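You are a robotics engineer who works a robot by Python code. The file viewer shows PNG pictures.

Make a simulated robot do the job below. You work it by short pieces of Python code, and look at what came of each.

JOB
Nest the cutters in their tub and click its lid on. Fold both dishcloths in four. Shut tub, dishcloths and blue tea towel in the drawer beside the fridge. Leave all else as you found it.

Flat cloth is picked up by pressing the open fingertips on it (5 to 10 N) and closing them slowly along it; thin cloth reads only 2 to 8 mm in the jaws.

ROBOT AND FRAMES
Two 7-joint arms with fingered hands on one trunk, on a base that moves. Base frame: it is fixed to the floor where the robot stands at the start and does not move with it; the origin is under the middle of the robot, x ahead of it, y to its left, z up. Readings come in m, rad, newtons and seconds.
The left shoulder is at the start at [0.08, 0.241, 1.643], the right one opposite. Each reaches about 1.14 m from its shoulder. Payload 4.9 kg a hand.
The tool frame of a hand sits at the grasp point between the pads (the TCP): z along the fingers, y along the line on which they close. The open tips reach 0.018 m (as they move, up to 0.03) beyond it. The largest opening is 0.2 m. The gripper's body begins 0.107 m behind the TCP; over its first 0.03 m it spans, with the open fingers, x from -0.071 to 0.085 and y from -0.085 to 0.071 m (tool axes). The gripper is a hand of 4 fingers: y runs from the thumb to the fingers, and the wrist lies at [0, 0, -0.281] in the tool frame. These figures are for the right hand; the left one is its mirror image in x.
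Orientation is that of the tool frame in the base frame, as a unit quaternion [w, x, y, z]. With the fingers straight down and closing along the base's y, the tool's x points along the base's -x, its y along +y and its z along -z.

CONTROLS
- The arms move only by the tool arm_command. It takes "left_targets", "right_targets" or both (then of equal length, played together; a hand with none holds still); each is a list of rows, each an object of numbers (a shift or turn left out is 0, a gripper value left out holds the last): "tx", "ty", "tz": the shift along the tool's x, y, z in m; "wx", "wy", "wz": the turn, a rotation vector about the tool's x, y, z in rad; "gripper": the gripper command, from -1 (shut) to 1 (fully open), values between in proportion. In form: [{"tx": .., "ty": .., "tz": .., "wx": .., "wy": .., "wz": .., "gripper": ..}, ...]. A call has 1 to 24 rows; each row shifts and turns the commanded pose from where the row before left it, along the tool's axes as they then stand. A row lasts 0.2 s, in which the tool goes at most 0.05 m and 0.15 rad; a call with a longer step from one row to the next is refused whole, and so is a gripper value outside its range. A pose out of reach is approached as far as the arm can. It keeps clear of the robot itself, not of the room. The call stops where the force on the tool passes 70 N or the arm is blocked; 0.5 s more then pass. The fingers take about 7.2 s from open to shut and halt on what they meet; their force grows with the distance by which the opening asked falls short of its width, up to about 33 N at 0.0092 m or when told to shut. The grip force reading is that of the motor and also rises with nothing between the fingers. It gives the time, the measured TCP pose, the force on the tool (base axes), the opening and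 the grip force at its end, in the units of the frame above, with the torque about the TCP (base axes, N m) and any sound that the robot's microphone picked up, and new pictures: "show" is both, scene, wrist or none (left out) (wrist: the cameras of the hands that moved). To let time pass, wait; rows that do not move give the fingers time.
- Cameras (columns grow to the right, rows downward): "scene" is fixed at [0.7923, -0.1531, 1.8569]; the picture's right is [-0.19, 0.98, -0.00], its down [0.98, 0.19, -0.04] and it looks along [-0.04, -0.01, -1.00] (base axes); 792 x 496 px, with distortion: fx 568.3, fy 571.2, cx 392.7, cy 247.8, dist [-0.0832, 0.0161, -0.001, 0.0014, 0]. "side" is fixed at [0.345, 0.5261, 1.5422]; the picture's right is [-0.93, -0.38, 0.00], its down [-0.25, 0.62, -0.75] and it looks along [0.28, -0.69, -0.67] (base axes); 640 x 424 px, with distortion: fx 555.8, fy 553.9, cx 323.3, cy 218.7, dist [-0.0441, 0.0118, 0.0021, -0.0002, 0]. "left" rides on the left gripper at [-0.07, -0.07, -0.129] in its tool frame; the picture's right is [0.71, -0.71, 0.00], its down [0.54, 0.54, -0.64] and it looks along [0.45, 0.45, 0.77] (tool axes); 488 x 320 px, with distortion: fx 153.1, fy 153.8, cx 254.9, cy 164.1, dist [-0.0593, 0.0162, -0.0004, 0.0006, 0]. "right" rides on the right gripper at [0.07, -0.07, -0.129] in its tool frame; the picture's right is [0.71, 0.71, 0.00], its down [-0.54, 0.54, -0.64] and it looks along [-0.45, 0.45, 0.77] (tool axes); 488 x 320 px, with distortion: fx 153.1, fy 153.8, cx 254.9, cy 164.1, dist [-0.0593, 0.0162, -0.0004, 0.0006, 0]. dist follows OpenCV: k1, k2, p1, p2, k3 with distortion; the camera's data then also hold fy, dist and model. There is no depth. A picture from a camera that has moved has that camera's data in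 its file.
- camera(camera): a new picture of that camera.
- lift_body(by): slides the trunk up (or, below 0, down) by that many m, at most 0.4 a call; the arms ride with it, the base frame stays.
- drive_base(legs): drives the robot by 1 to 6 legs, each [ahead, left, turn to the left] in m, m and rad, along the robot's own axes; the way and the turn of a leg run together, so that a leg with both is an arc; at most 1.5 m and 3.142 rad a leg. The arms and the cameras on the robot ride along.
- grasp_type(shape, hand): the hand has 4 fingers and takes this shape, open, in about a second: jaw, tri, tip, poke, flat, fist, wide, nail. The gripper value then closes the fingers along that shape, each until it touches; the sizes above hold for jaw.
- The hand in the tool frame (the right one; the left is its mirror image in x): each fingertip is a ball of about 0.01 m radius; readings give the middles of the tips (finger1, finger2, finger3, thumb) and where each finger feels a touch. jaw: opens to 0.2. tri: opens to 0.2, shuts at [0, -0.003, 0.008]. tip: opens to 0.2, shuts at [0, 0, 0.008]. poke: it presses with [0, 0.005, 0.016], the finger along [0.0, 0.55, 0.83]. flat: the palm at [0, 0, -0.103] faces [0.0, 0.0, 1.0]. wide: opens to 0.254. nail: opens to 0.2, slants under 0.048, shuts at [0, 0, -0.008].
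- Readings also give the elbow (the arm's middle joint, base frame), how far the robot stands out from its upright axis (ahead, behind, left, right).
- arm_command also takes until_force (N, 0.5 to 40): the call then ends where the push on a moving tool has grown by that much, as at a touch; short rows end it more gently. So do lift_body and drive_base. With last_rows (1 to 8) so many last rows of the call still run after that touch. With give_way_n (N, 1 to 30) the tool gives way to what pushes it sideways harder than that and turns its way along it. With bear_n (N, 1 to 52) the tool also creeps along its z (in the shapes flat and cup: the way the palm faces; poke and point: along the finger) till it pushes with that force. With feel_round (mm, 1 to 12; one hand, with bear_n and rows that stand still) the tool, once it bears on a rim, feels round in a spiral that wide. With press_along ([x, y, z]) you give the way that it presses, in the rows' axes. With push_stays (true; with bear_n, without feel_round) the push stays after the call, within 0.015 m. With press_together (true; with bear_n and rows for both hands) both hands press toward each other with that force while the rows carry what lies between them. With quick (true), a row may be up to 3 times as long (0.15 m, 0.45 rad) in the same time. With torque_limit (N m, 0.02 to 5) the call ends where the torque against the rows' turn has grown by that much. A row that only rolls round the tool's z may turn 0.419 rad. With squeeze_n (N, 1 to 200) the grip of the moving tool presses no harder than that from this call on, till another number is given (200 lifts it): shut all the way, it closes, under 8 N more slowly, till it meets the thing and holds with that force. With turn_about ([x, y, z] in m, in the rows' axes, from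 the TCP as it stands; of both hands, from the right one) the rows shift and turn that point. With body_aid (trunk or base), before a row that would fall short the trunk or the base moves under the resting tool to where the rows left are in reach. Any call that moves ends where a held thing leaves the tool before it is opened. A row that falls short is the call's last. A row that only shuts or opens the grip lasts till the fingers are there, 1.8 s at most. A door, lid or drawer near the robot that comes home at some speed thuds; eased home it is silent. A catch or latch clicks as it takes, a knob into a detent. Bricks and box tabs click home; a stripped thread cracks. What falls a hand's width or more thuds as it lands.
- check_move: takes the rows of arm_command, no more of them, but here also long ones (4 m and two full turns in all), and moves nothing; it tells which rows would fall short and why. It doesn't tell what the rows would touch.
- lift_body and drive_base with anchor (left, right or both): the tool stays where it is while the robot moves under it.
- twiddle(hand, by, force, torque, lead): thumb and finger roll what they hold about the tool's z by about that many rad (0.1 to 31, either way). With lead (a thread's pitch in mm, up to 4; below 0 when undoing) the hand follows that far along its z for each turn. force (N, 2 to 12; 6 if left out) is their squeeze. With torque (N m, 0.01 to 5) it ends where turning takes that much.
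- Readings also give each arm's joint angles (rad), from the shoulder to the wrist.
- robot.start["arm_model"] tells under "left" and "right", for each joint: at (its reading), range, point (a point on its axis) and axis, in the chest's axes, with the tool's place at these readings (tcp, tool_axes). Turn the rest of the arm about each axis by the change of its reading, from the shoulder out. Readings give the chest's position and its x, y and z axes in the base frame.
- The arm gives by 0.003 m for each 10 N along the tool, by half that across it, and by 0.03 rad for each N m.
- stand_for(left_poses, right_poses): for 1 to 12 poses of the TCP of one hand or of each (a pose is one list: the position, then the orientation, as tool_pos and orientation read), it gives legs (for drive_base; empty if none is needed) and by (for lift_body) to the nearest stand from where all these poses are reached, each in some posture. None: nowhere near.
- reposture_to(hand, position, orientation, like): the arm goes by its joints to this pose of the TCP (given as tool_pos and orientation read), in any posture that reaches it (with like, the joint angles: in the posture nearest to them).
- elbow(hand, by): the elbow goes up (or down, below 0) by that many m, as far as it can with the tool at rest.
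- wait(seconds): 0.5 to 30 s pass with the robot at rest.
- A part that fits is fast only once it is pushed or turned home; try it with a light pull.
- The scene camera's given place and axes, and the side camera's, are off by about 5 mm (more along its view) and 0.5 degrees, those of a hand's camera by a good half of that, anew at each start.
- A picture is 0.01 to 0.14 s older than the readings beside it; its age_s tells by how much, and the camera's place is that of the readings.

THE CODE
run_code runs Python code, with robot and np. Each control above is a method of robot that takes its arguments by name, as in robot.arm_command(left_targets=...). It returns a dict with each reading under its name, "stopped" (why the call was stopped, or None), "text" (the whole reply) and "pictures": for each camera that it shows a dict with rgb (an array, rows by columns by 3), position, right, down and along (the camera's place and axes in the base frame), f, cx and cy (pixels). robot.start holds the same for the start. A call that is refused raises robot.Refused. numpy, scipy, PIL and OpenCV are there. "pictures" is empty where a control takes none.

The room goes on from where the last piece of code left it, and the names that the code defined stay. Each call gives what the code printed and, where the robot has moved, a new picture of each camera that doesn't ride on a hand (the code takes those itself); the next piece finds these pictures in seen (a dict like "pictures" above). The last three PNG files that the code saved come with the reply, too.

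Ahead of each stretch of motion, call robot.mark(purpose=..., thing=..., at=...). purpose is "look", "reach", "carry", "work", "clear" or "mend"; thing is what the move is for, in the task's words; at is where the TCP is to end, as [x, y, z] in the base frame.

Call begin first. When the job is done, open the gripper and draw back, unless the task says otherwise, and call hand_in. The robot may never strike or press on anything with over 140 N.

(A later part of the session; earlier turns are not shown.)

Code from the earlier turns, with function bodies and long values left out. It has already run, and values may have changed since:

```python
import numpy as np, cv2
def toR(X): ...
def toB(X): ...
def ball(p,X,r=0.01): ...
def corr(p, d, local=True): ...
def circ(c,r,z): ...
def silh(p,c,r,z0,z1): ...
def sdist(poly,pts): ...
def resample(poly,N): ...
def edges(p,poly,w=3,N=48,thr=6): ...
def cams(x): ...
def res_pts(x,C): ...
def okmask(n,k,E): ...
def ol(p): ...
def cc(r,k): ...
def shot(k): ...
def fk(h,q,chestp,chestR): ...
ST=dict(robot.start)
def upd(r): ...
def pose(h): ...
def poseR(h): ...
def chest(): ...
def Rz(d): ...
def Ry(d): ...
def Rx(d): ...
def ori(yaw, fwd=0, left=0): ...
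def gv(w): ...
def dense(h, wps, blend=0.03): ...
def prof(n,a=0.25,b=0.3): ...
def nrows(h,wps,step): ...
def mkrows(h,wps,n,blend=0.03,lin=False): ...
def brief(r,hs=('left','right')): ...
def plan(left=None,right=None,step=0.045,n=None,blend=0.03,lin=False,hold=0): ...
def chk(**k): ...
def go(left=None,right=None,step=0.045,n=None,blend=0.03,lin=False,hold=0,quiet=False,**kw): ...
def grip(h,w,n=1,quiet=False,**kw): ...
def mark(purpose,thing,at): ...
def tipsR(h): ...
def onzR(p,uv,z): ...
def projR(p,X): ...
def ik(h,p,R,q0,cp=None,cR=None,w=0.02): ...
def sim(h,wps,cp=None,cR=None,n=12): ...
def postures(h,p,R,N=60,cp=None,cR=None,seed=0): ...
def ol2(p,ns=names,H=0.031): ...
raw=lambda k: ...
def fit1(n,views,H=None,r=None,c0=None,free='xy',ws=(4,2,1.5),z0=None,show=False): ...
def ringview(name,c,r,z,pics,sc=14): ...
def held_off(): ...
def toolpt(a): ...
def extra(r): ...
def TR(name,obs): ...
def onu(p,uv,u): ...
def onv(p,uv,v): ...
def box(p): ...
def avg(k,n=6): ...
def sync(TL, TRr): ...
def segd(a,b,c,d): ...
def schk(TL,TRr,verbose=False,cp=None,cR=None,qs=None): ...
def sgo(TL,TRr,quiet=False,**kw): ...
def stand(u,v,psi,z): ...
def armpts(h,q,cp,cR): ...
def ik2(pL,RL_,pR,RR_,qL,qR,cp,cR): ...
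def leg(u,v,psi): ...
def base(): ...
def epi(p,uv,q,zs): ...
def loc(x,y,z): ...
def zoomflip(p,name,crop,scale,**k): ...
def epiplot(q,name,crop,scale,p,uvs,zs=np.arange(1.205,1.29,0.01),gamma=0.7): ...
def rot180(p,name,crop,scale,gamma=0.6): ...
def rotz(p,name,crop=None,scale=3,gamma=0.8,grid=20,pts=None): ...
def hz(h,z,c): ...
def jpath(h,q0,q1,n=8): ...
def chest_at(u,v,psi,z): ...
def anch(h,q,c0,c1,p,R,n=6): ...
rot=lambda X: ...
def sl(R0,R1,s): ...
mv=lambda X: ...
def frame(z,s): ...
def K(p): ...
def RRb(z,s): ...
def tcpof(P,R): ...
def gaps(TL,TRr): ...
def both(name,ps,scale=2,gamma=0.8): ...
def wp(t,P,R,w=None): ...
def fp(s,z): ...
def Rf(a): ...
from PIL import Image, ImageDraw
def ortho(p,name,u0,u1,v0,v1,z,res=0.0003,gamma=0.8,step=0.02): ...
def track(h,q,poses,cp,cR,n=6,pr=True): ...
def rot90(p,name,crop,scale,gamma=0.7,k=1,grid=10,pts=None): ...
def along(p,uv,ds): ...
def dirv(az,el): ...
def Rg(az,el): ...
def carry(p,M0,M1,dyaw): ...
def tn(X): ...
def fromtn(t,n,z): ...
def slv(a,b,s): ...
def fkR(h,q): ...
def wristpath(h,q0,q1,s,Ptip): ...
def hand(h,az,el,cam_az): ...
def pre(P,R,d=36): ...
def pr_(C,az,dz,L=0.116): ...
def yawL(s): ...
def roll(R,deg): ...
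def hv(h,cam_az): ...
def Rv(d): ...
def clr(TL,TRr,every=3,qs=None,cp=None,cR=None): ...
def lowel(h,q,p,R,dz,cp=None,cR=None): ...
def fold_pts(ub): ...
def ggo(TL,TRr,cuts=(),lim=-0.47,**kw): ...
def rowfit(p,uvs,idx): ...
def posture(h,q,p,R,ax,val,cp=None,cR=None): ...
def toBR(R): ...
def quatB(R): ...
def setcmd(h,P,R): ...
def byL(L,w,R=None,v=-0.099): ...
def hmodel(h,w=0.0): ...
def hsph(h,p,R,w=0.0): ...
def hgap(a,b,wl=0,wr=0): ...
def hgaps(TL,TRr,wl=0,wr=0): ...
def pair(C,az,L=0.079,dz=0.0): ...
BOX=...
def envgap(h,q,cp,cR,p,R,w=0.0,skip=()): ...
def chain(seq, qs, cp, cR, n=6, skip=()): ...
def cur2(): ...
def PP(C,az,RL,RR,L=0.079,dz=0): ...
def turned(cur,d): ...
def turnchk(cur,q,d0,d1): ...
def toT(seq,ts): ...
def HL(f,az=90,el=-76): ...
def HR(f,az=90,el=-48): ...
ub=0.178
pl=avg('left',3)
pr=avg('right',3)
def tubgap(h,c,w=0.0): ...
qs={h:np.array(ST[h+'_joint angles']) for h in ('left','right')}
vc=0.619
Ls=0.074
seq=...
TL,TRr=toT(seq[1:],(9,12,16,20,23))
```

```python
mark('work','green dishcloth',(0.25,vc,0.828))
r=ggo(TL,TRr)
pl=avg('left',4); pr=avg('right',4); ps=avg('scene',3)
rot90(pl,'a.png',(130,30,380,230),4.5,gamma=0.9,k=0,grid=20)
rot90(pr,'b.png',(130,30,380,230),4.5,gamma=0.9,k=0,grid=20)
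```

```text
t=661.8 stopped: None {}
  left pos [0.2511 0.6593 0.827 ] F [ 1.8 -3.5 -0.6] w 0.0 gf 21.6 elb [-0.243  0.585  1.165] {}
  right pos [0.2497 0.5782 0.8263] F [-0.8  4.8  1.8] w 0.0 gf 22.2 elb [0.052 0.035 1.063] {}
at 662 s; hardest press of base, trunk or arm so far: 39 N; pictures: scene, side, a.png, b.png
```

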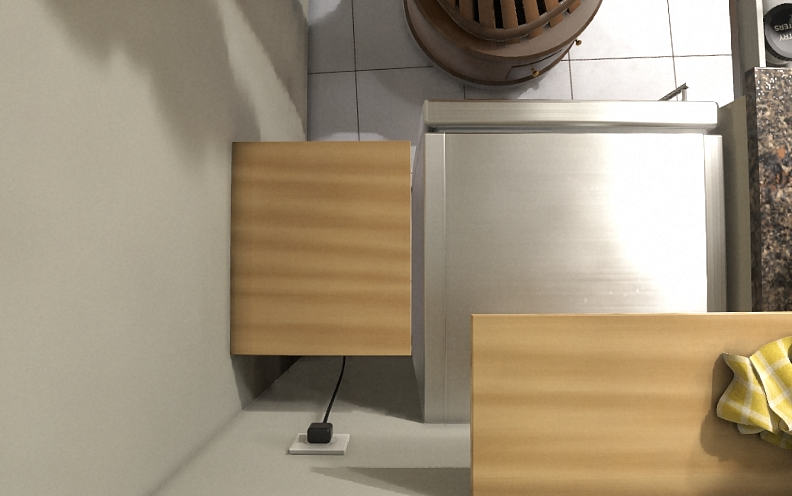

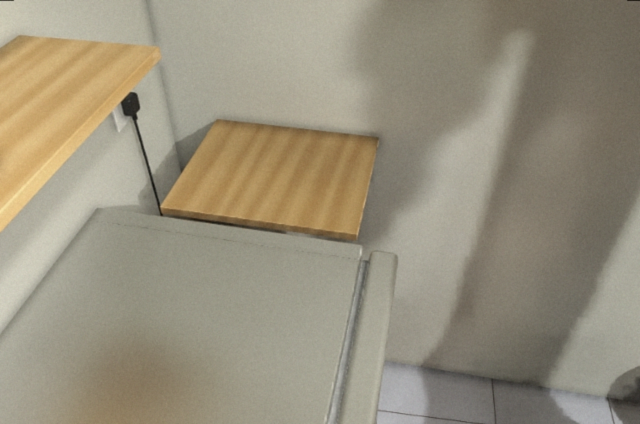

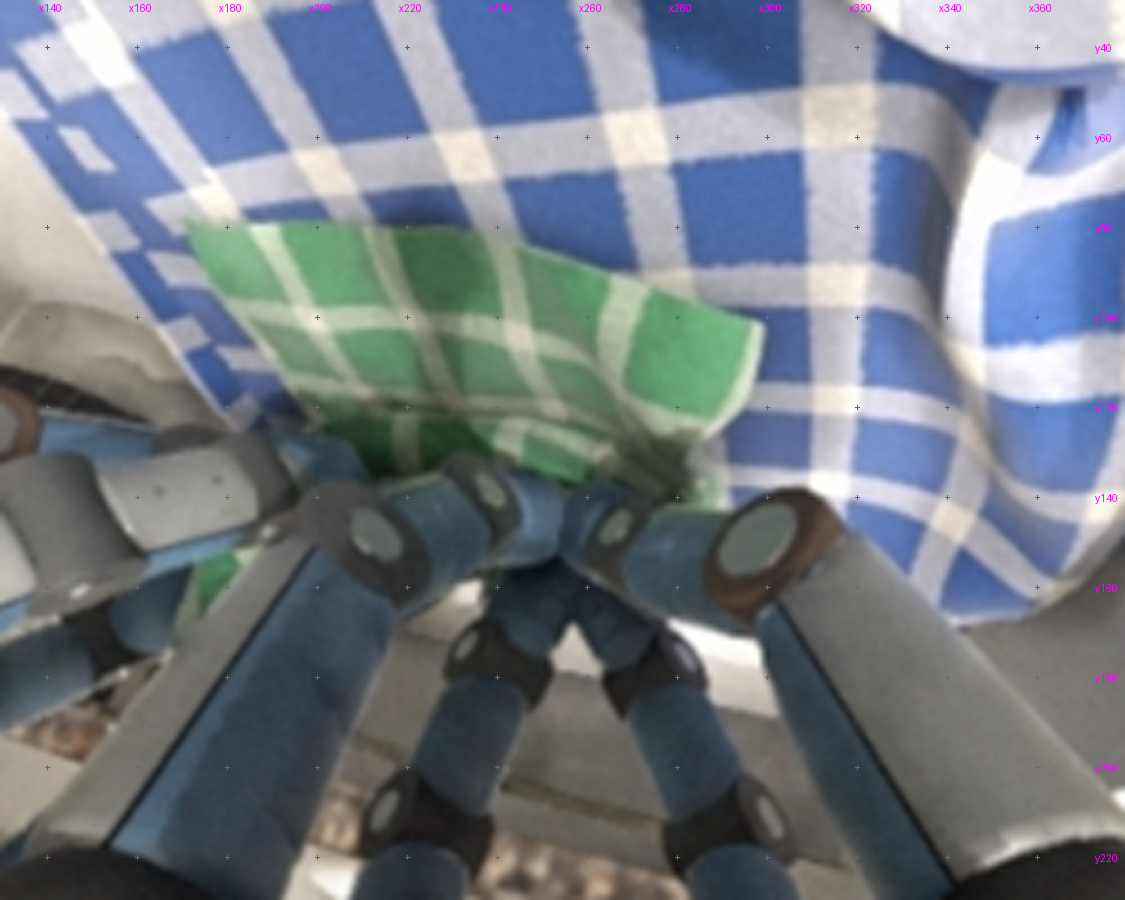

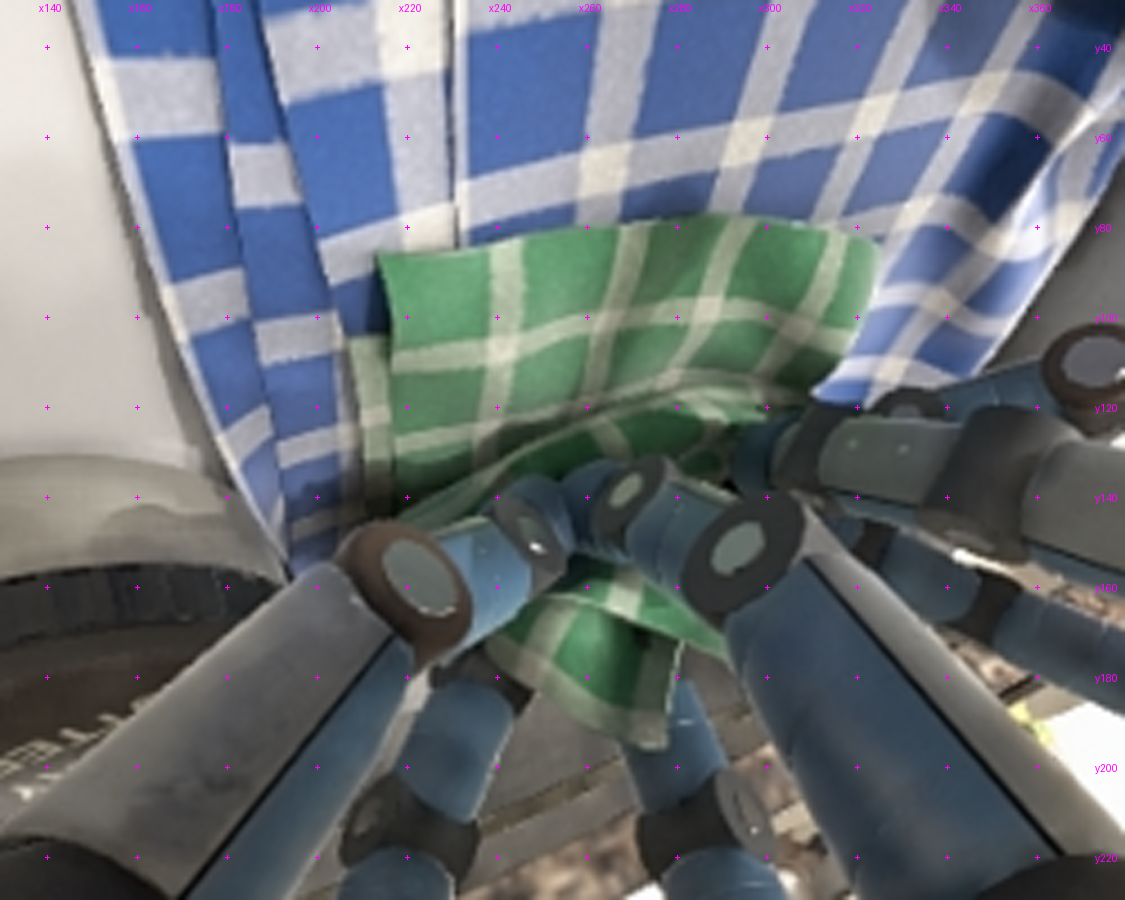

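```python
c=PP((0.247,vc,0.82),90,HL(27,el=-72),HR(27,el=-62),0.072)
r=ggo([wp(2,*c[0])],[wp(2,*c[1])])
mark('clear','green dishcloth',(0.19,vc,0.93))
r=upd(robot.arm_command(left_targets=[dict(gripper=gv(0.036))],right_targets=[dict(gripper=gv(0.036))]))
pL,RL0=poseR('left'); pR,RR0=poseR('right')
TL=[(6,pL-0.04*RL0[:,2]+[-0.004,0.006,0],RL0,0.036),(12,pL-0.11*RL0[:,2]+[0.01,0.02,0.01],sl(RL0,HL(5,el=-75),0.6),0.036)]
TRr=[(6,pR-0.04*RR0[:,2]+[-0.006,-0.006,0],RR0,0.036),(12,pR-0.11*RR0[:,2]+[0.01,-0.02,0.01],sl(RR0,HR(5,el=-65),0.6),0.036)]
print(hgaps(TL,TRr,0.036,0.036)); schk(TL,TRr)
r=ggo(TL,TRr)
pl=avg('left',4); pr=avg('right',4); ps=avg('scene',3)
rot90(pl,'a.png',(130,10,380,210),4.5,gamma=0.9,k=0,grid=20)
rot90(pr,'b.png',(150,10,400,210),4.5,gamma=0.9,k=0,grid=20)
```

```text
t=662.6 stopped: None {}
  left pos [0.2424 0.6582 0.8298] F [ 2.  -2.6  0.4] w 0.0 gf 22.0 elb [-0.253  0.583  1.164] {}
  right pos [0.2426 0.5778 0.8292] F [-0.4  3.1 -0.2] w 0.0 gf 21.6 elb [0.05  0.033 1.062] {}
[0.011, 0.016, 0.023, 0.032, 0.042, 0.052, 0.064, 0.081, 0.098, 0.114, 0.126, 0.131]
left 12 max step 0.018 0.056
right 12 max step 0.018 0.056
min hand gap 0.126
['every row is in reach']
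t=668.6 stopped: None {}
  left pos [0.2052 0.7116 0.9327] F [ 0.5 -1.   0.3] w 0.0369 gf 0.0 elb [-0.249  0.645  1.238] {}
  right pos [0.2101 0.5034 0.9253] F [ 0.3 -0.8  1. ] w 0.0376 gf 0.0 elb [ 0.058 -0.009  1.047] {}
at 669 s; hardest press of base, trunk or arm so far: 39 N; pictures: scene, side, a.png, b.png
```

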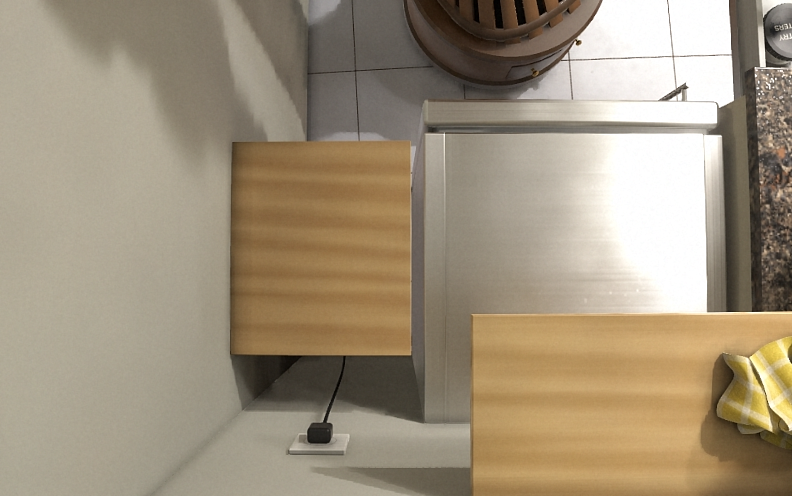

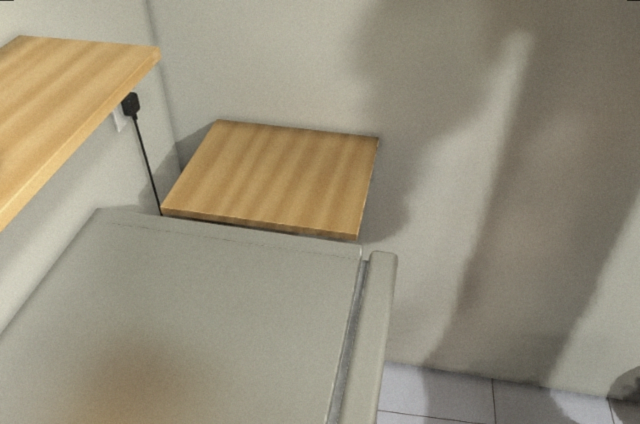

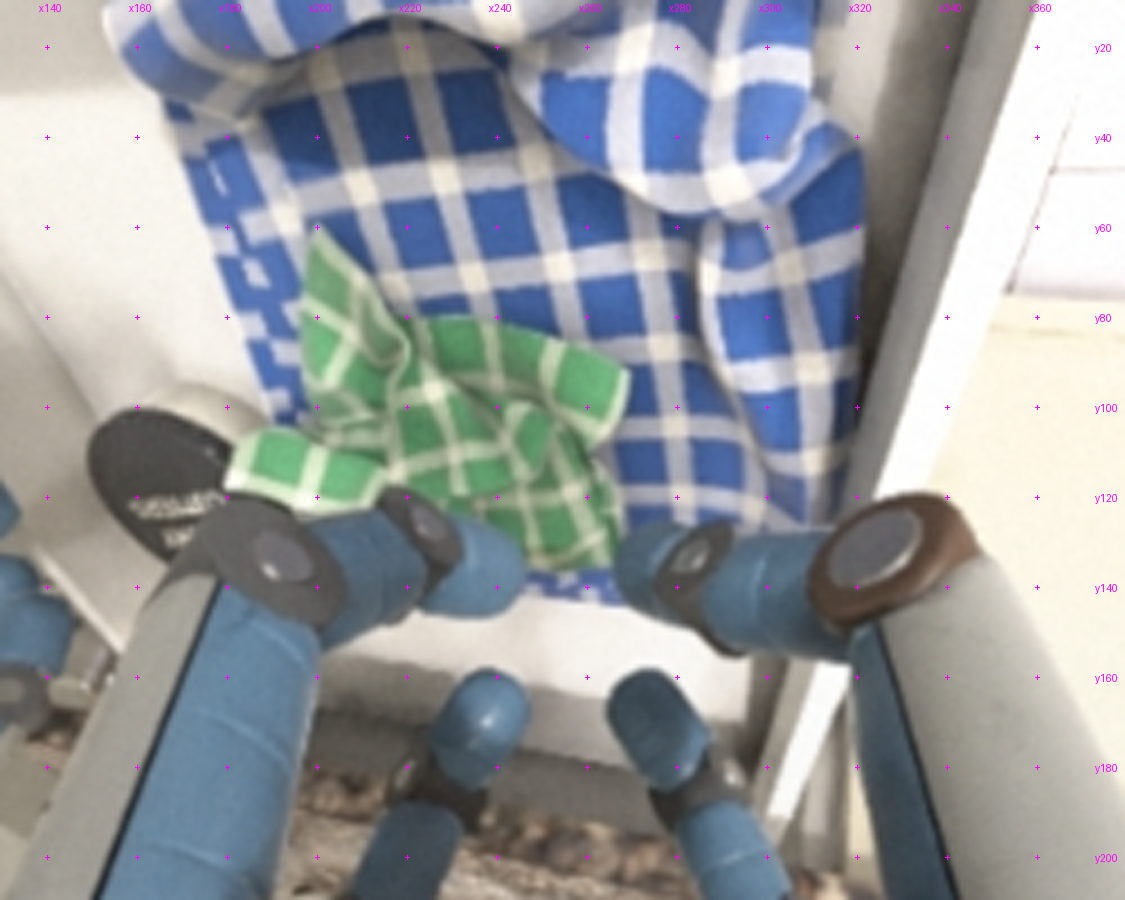

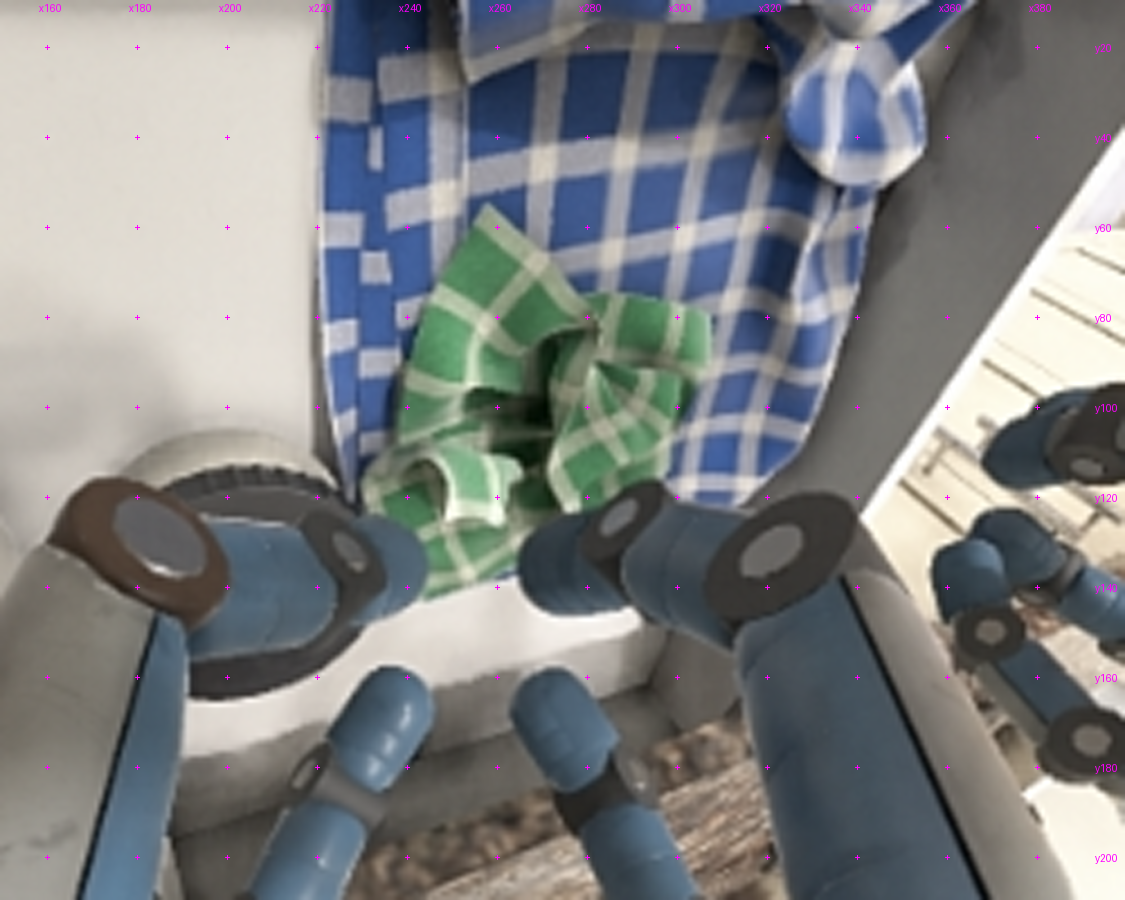

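```python
pl=avg('left',10); pr=avg('right',10)
rot90(pl,'a.png',(170,50,280,150),10,gamma=0.9,k=0,grid=10)
rot90(pr,'b.png',(220,48,320,148),10,gamma=0.9,k=0,grid=10)
print(toR(pl['position']),toR(pr['position']))
TR('D',[(pl,(200,59)),(pr,(257.5,55))]); TR('crease corner',[(pl,(268.5,91)),(pr,(307,78))])
```

```text
[0.0811 0.7469 1.0285] [0.0889 0.4481 1.0127]
D [0.1679 0.5735 0.7755] [array([-0.1, -0.5]), array([0. , 0.6])]
crease corner [0.2131 0.6908 0.7764] [array([ 0.2, -2.3]), array([-0.,  2.])]
at 669 s; hardest press of base, trunk or arm so far: 39 N; pictures: a.png, b.png
```

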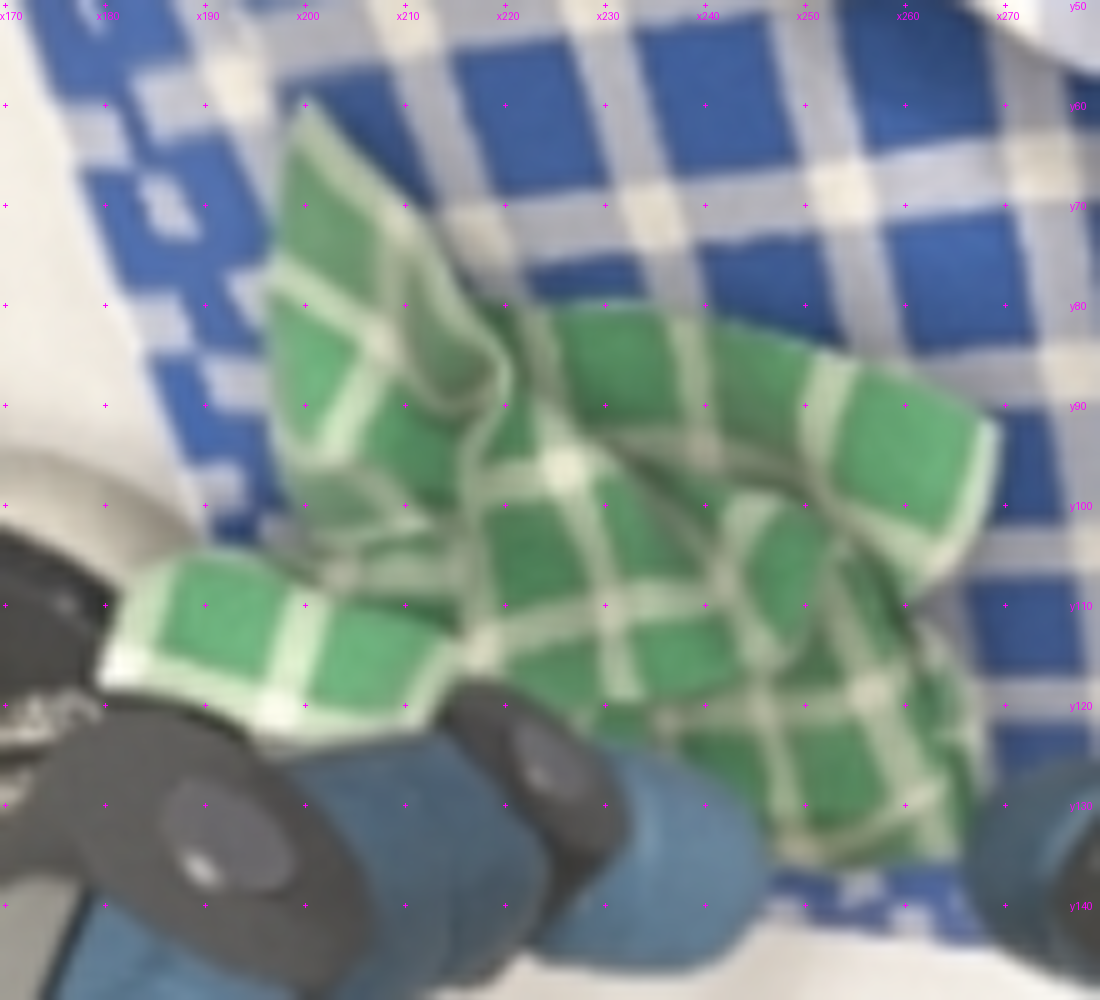

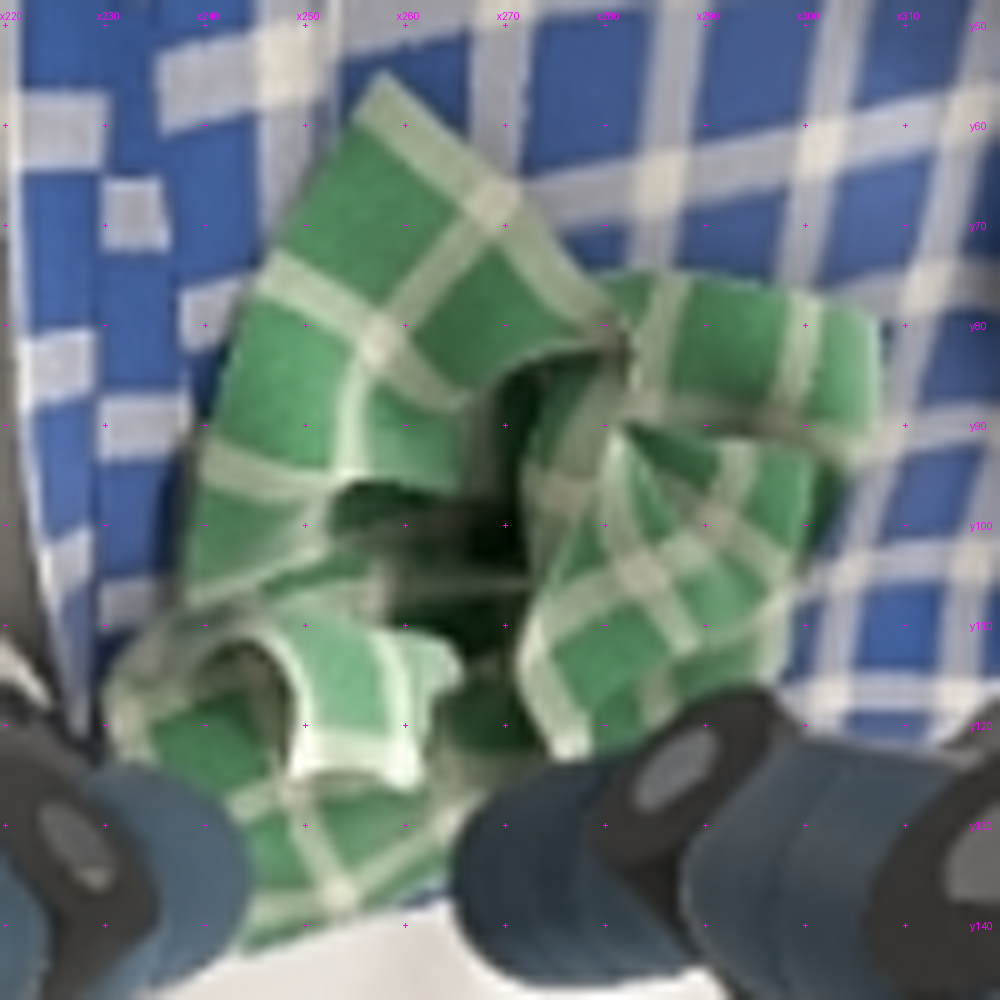

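```python
pts=dict(k9c0=((209,72),(269,67)),k9c1=((207,84),(257,82)),k8c0=((219,87),(281,80)),k7c0=((216,98),(275,97)),k6c0=((217.5,114),(273,112)),k7c1=((226,96),(281.5,91)),k6c1=((231,110),(284,105)),k5c1=((232.5,119),(288.5,112)),k6c2=((242,107),(291,99)),
 k5c2=((246,115.5),(298,105)),k7c2=((244,100),(293,92.5)),A=((180,117.5),(249,125)),A2=((180,117.5),(261,126)),k1c0=((197,121),(260,124.5)),k0c1=((188,105),(246,111)),k2=((214,113),(265,113.5)),k1c1=((201,110),(257,112)),far1=((256.5,118.5),(297,110)),edge1=((197,77),(246,74)),edge2=((200,96),(240,94)))
X={}
for k,(a,b) in pts.items(): X[k]=TR(k,[(pl,a),(pr,b)])
for uv in [(248,134),(262,129),(256,118),(246,120),(255,136)]: print(uv,[onzR(pl,uv,z).round(3) for z in (0.785,0.80)])
for uv in [(253,137),(244,142),(231,120),(249,127),(263,130)]: print('r',uv,[onzR(pr,uv,z).round(3) for z in (0.785,0.80)])
```

```text
k9c0 [0.1828 0.5908 0.7863] [array([-0.1, -1.2]), array([0. , 1.3])]
k9c1 [0.2071 0.5757 0.7806] [array([-0.1, -0.7]), array([0.1, 0.8])]
k8c0 [0.1999 0.6106 0.7994] [array([-0.1, -1.8]), array([0.1, 1.9])]
k7c0 [0.2219 0.601  0.8046] [array([-0. ,  0.5]), array([-0. , -0.6])]
k6c0 [0.2489 0.5994 0.8118] [array([ 0. , -0.3]), array([0. , 0.3])]
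k7c1 [0.2189 0.6183 0.7973] [array([ 0. , -0.6]), array([0. , 0.6])]
k6c1 [0.2424 0.626  0.8051] [array([ 0. , -0.2]), array([0. , 0.2])]
k5c1 [0.2517 0.6318 0.8172] [array([ 0. , -0.6]), array([0.1, 0.6])]
k6c2 [0.2379 0.6458 0.7977] [array([ 0. , -0.7]), array([0. , 0.7])]
k5c2 [0.2452 0.6568 0.8106] [array([ 0.1, -1. ]), array([0.1, 0.9])]
k7c2 [0.227  0.6497 0.7931] [array([ 0. , -0.4]), array([0. , 0.4])]
A [0.2417 0.5373 0.8415] [array([ 0. , -0.4]), array([0.1, 0.4])]
A2 [0.2336 0.5502 0.8546] [array([-0.1,  1. ]), array([-0.2, -1.2])]
k1c0 [0.2541 0.5634 0.8318] [array([ 0. , -0.3]), array([0.1, 0.4])]
k0c1 [0.2335 0.5427 0.8149] [array([0. , 0.2]), array([-0. , -0.3])]
k2 [0.2538 0.5871 0.8047] [array([-0. ,  0.1]), array([-0. , -0.1])]
k1c1 [0.2431 0.5657 0.8118] [array([ 0. , -0.4]), array([0.1, 0.5])]
far1 [0.2638 0.671  0.7971] [array([-0.1,  0.8]), array([-0.1, -0.7])]
edge1 [0.1957 0.5564 0.7765] [array([-0.2, -1.4]), array([0.2, 1.6])]
edge2 [0.2313 0.5484 0.7761] [array([-0.2, -2.4]), array([0.5, 2.8])]
(248, 134) [array([0.317, 0.644, 0.785]), array([0.302, 0.65 , 0.8  ])]
(262, 129) [array([0.297, 0.678, 0.785]), array([0.284, 0.682, 0.8  ])]
(256, 118) [array([0.27 , 0.666, 0.785]), array([0.259, 0.671, 0.8  ])]
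(246, 120) [array([0.278, 0.644, 0.785]), array([0.266, 0.651, 0.8  ])]
(255, 136) [array([0.32 , 0.66 , 0.785]), array([0.305, 0.666, 0.8  ])]
r (253, 137) [array([0.328, 0.58 , 0.785]), array([0.313, 0.571, 0.8  ])]
r (244, 142) [array([0.337, 0.558, 0.785]), array([0.321, 0.551, 0.8  ])]
r (231, 120) [array([0.27 , 0.527, 0.785]), array([0.258, 0.522, 0.8  ])]
r (249, 127) [array([0.296, 0.567, 0.785]), array([0.283, 0.559, 0.8  ])]
r (263, 130) [array([0.314, 0.603, 0.785]), array([0.299, 0.593, 0.8  ])]
at 669 s; hardest press of base, trunk or arm so far: 39 N; pictures: none, as the robot has not moved
```

```python
def frame(h,z,c):
    z=np.array(z,float); z/=np.linalg.norm(z); c=np.array(c,float); c=c-(c@z)*z; c/=np.linalg.norm(c); s=np.cross(z,c)
    ct=np.array([1,-1,0.])/2**.5 if h=='right' else np.array([-1,-1,0.])/2**.5; zt=np.array([0,0,1.])
    return np.c_[c,s,z]@np.c_[ct,np.cross(zt,ct),zt].T
RA=frame('right',(0.12,0.53,-0.84),(-0.82,0.47,0.3)); PA=np.array([0.2435,0.553,0.8245])
RT=hand('left',-90,-78,176); PT=np.array([0.254,0.622,0.815])
print('tub',tubgap('right',(PA,RA),0.032),'hands',hgap((tcpof(PT,RT),RT),(tcpof(PA,RA),RA),0.04,0.0),hgap((tcpof(PT+[0,0.035,0.06],RT),RT),(tcpof(PA,RA),RA),0.04,0.032))
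P,rr=hsph('right',tcpof(PA,RA),RA,0.032); print(P[[0,8,16,24]])
TRr=[wp(9,PA-0.05*RA[:,2],RA,0.032)]; TL=[wp(9,PT+[0.004,0.04,0.075],RT,0.04)]
print(hgaps(TL,TRr,0.04,0.035)); schk(TL,TRr)
mark('mend','green dishcloth',tcpof(PA,RA))
r=ggo(TL,TRr)
pl=avg('left',8); pr=avg('right',8)
rot90(pl,'a.png',(160,40,330,200),6.5,gamma=0.9,k=0,grid=10)
rot90(pr,'b.png',(190,50,360,200),6.5,gamma=0.9,k=0,grid=10,pts=[np.ravel(projR(pr,x)) for x in (X['A'],X['k1c0'],X['k0c1'],X['k1c1'],PA,PT)])
```

```text
tub -0.012 hands 0.009353032608657557 0.02913953684026653
[[0.2388 0.5749 0.8377]
 [0.2482 0.5311 0.8113]
 [0.2689 0.5554 0.8296]
 [0.2181 0.5506 0.8194]]
[0.126, 0.118, 0.107, 0.095, 0.082, 0.071, 0.063, 0.057, 0.055]
left 9 max step 0.013 0.04
right 9 max step 0.01 0.125
min hand gap 0.185
['every row is in reach']
t=670.7 stopped: None {}
  left pos [0.2576 0.6646 0.9009] F [0.3 0.7 0.1] w 0.0405 gf 0.0 elb [-0.147  0.65   1.254] {}
  right pos [0.2361 0.5203 0.8755] F [ 0.3 -1.9  1.7] w 0.0319 gf 0.1 elb [ 0.066 -0.019  1.046] {}
at 671 s; hardest press of base, trunk or arm so far: 39 N; pictures: scene, side, a.png, b.png
```

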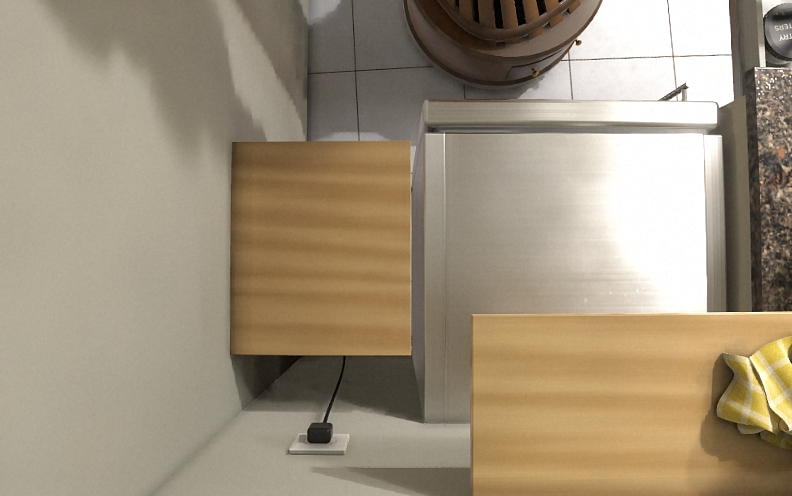

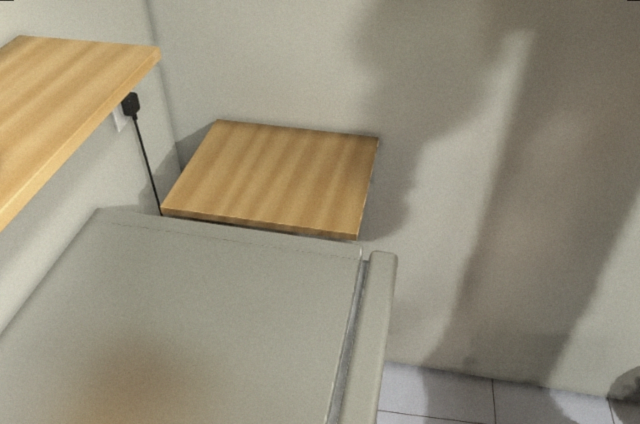

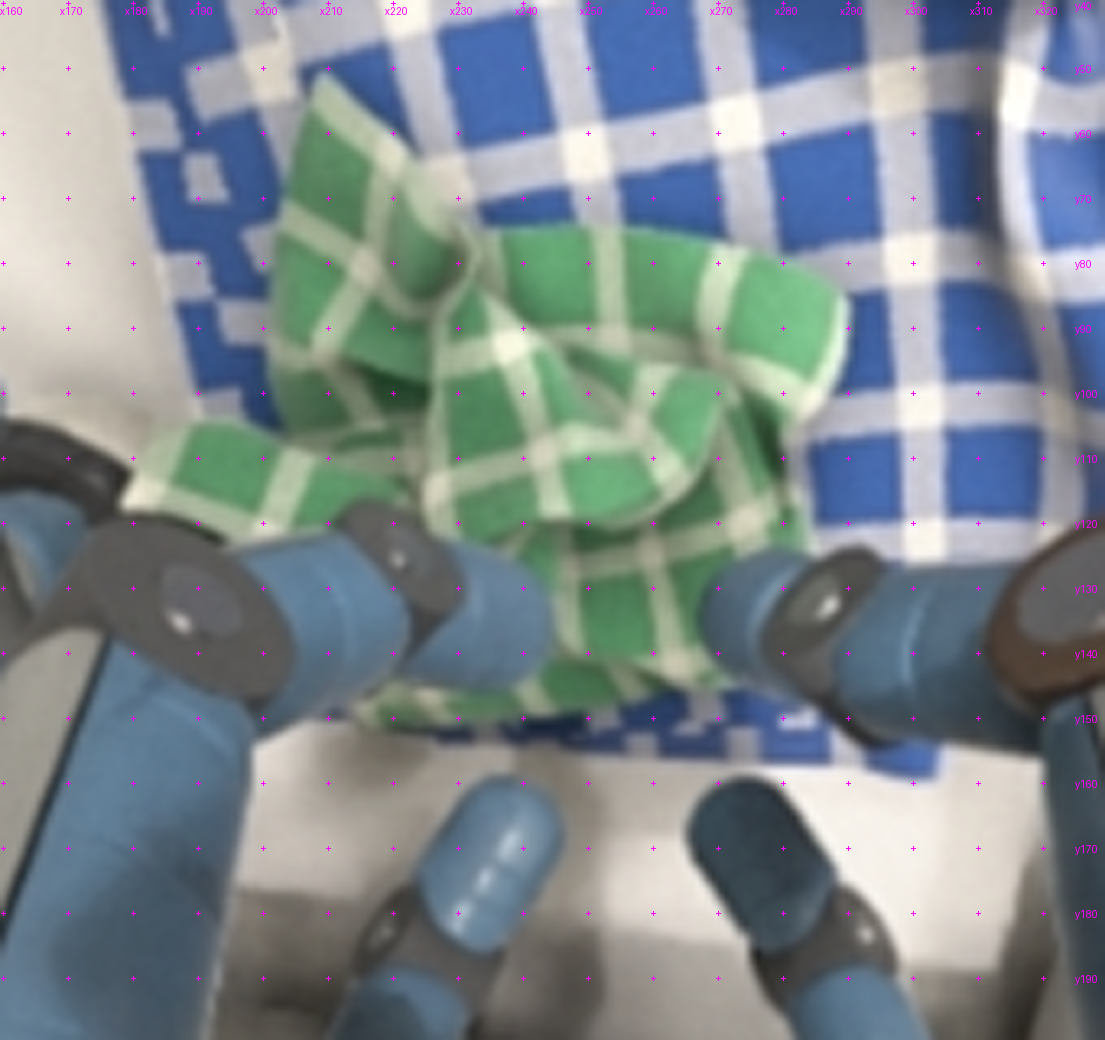

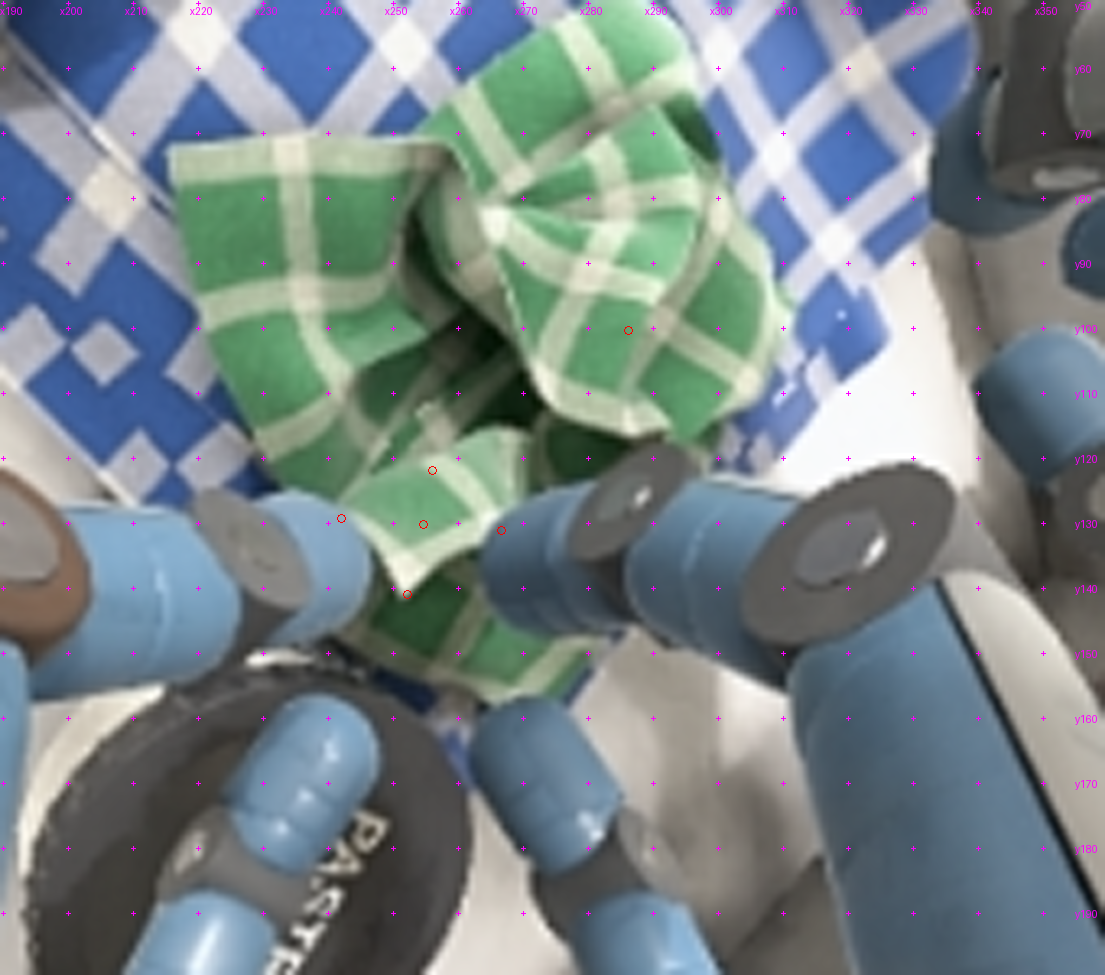

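```python
TR('A',[(pl,(178,117)),(pr,(251.5,142))]); TR('k1c1',[(pl,(205,109)),(pr,(257,119.5))]); TR('k5c1',[(pl,(245.5,119.5)),(pr,(291,95))]); TR('k6c1',[(pl,(243.5,109.5)),(pr,(281,92))]); TR('k6c0',[(pl,(226.5,115)),(pr,(275,108))]); TR('k5c2',[(pl,(265,115)),(pr,(297,79))])
for d in along(pr,(286,112.5),[0.17,0.18,0.19,0.20,0.21]): print(d,projR(pl,d))
n=np.array([-0.79,0.51,0.35]); n/=np.linalg.norm(n); res=[]
PA=np.array([0.2435,0.554,0.8265])
for az in range(0,100,15):
    for el in (-55,-62,-70,-78,-86):
        for ca in (120,135,150,165):
            z=dirv(az,el); R=frame('right',z,dirv(ca,20)); c=R@np.array([1,-1,0.])/2**.5
            res.append((round(np.degrees(np.arccos(c@n))),tubgap('right',(PA,R),0.03),az,el,ca))
print(sorted([x for x in res if x[1]>=0.003])[:12])
```

```text
A [0.242  0.5357 0.8418] [array([ 0. , -0.1]), array([0.1, 0.1])]
k1c1 [0.2399 0.5675 0.8161] [array([ 0. , -0.2]), array([0.1, 0.1])]
k5c1 [0.2532 0.6314 0.8181] [array([ 0.1, -0.8]), array([0.5, 0.6])]
k6c1 [0.2431 0.6262 0.8068] [array([ 0. , -0.4]), array([0.2, 0.3])]
k6c0 [0.2495 0.6005 0.8144] [array([ 0. , -0.2]), array([0.1, 0.2])]
k5c2 [0.2482 0.6593 0.8093] [array([ 0.2, -1.5]), array([0.8, 1.2])]
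[[0.2277 0.5771 0.876 ]] [[186.3694 117.9235]]
[[0.2327 0.5814 0.8685]] [[194.092  119.2623]]
[[0.2377 0.5856 0.861 ]] [[201.2301 120.5064]]
[[0.2427 0.5899 0.8534]] [[207.8447 121.6654]]
[[0.2477 0.5942 0.8459]] [[213.9883 122.7474]]
[(14, 0.003, 90, -78, 150), (17, 0.003, 75, -78, 150), (18, 0.004, 90, -78, 135), (18, 0.008, 90, -86, 150), (19, 0.008, 75, -86, 150), (20, 0.005, 60, -78, 150), (20, 0.005, 75, -78, 135), (20, 0.008, 60, -86, 150), (21, 0.008, 45, -86, 150), (22, 0.003, 90, -78, 165), (22, 0.006, 60, -78, 135), (22, 0.008, 30, -86, 150)]
at 671 s; hardest press of base, trunk or arm so far: 39 N; pictures: none, as the robot has not moved
```

```python
RA=frame('right',dirv(80,-81),dirv(150,20)); PA=np.array([0.2425,0.5555,0.8235])
print(tubgap('right',(PA,RA),0.03))
TRr=[wp(5,PA+[-0.001,-0.011,0.042],RA,0.03),wp(11,PA,RA,0.03)]
TL=[wp(5,PT+[0.004,0.06,0.075],RT,0.04),wp(11,PT+[0.004,0.06,0.075],RT,0.04)]
print(hgaps(TL,TRr,0.04,0.03)); schk(TL,TRr)
r=ggo(TL,TRr)
pl=avg('left',4); pr=avg('right',4)
rot90(pl,'a.png',(150,50,300,170),7,gamma=0.9,k=0,grid=10)
rot90(pr,'b.png',(200,90,330,200),8,gamma=0.9,k=0,grid=10)
```

```text
0.003
[0.055, 0.05, 0.045, 0.039, 0.036, 0.034, 0.031, 0.03, 0.031, 0.031, 0.03]
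left 11 max step 0.006 0.003
right 11 max step 0.01 0.125
min hand gap 0.158
['every row is in reach']
t=673.4 stopped: None {}
  left pos [0.2582 0.6844 0.9013] F [ 0.6 -0.  -1.1] w 0.0405 gf 0.0 elb [-0.143  0.653  1.262] {}
  right pos [0.2417 0.554  0.8345] F [ 0.3 -0.7  0.1] w 0.03 gf 0.1 elb [0.066 0.124 1.108] {}
at 673 s; hardest press of base, trunk or arm so far: 39 N; pictures: scene, side, a.png, b.png
```

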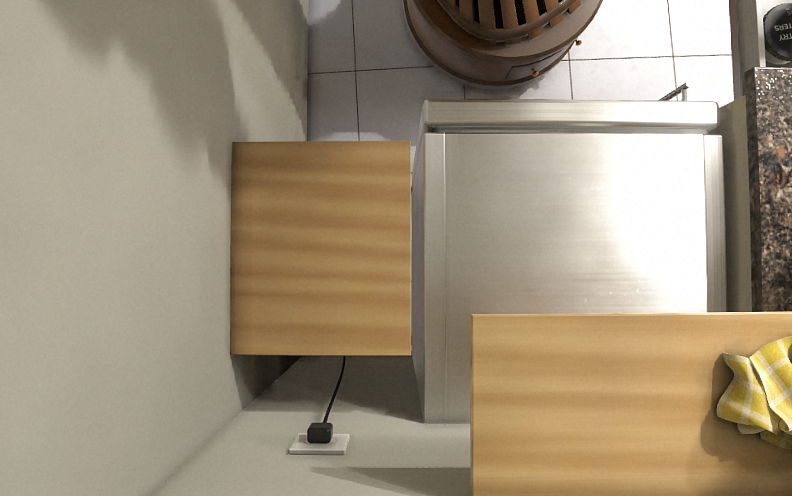

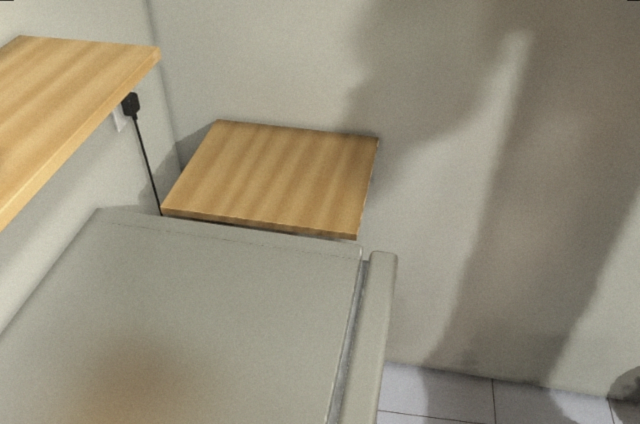

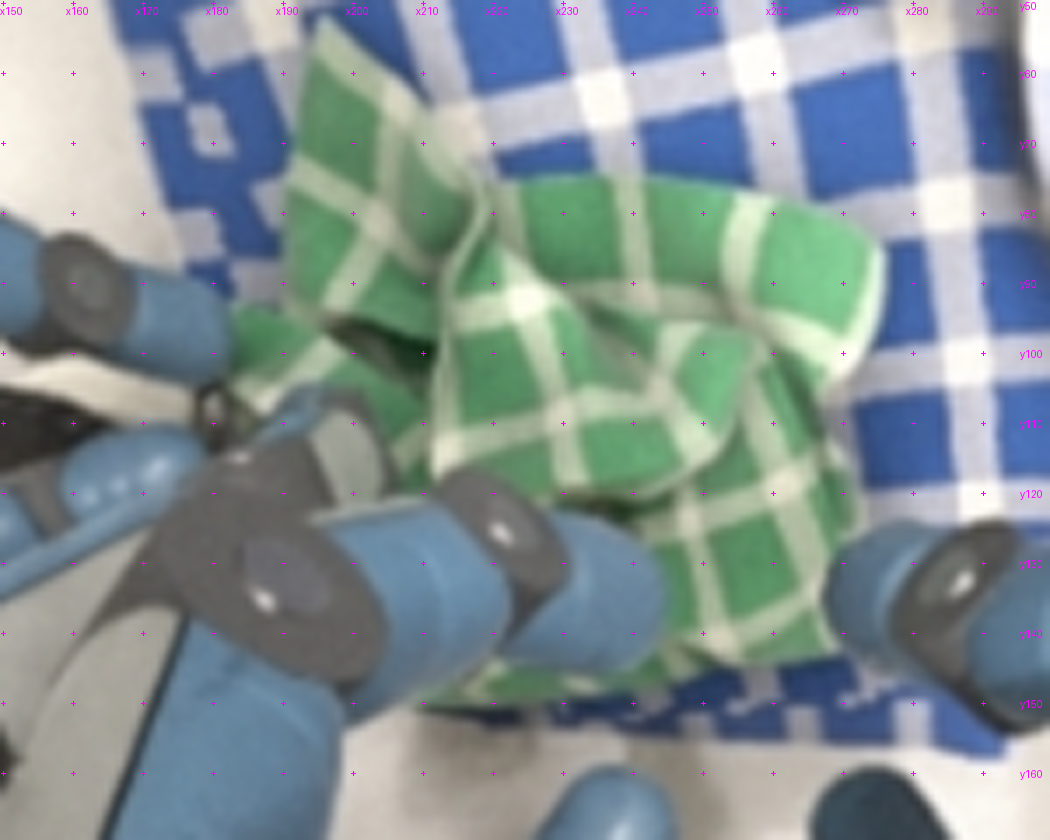

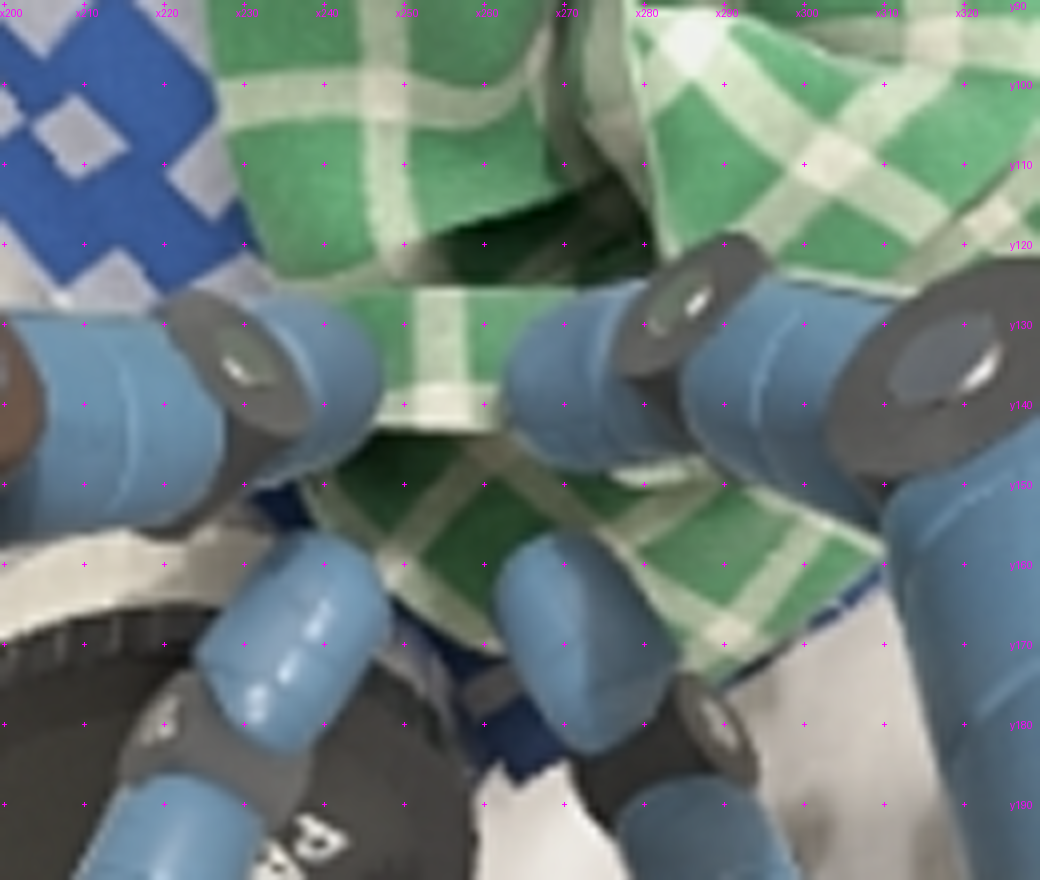

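```python
import inspect
pl=avg('left',6); pr=avg('right',6); ps=avg('side',6)
print(poseR('right')[0], poseR('left')[0])
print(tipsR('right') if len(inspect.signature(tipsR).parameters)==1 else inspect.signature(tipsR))
rot90(pr,'r.png',(180,60,340,230),5,k=0)
rot90(pl,'l.png',(130,40,360,260),4,k=0)
print(ps['rgb'].shape)
Image.fromarray(ps['rgb']).resize((1280,848)).save('s.png')
```

```text
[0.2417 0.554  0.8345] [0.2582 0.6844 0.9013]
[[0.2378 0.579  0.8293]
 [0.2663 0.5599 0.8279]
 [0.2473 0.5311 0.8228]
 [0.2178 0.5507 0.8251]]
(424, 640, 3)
at 673 s; hardest press of base, trunk or arm so far: 39 N; pictures: r.png, l.png, s.png
```

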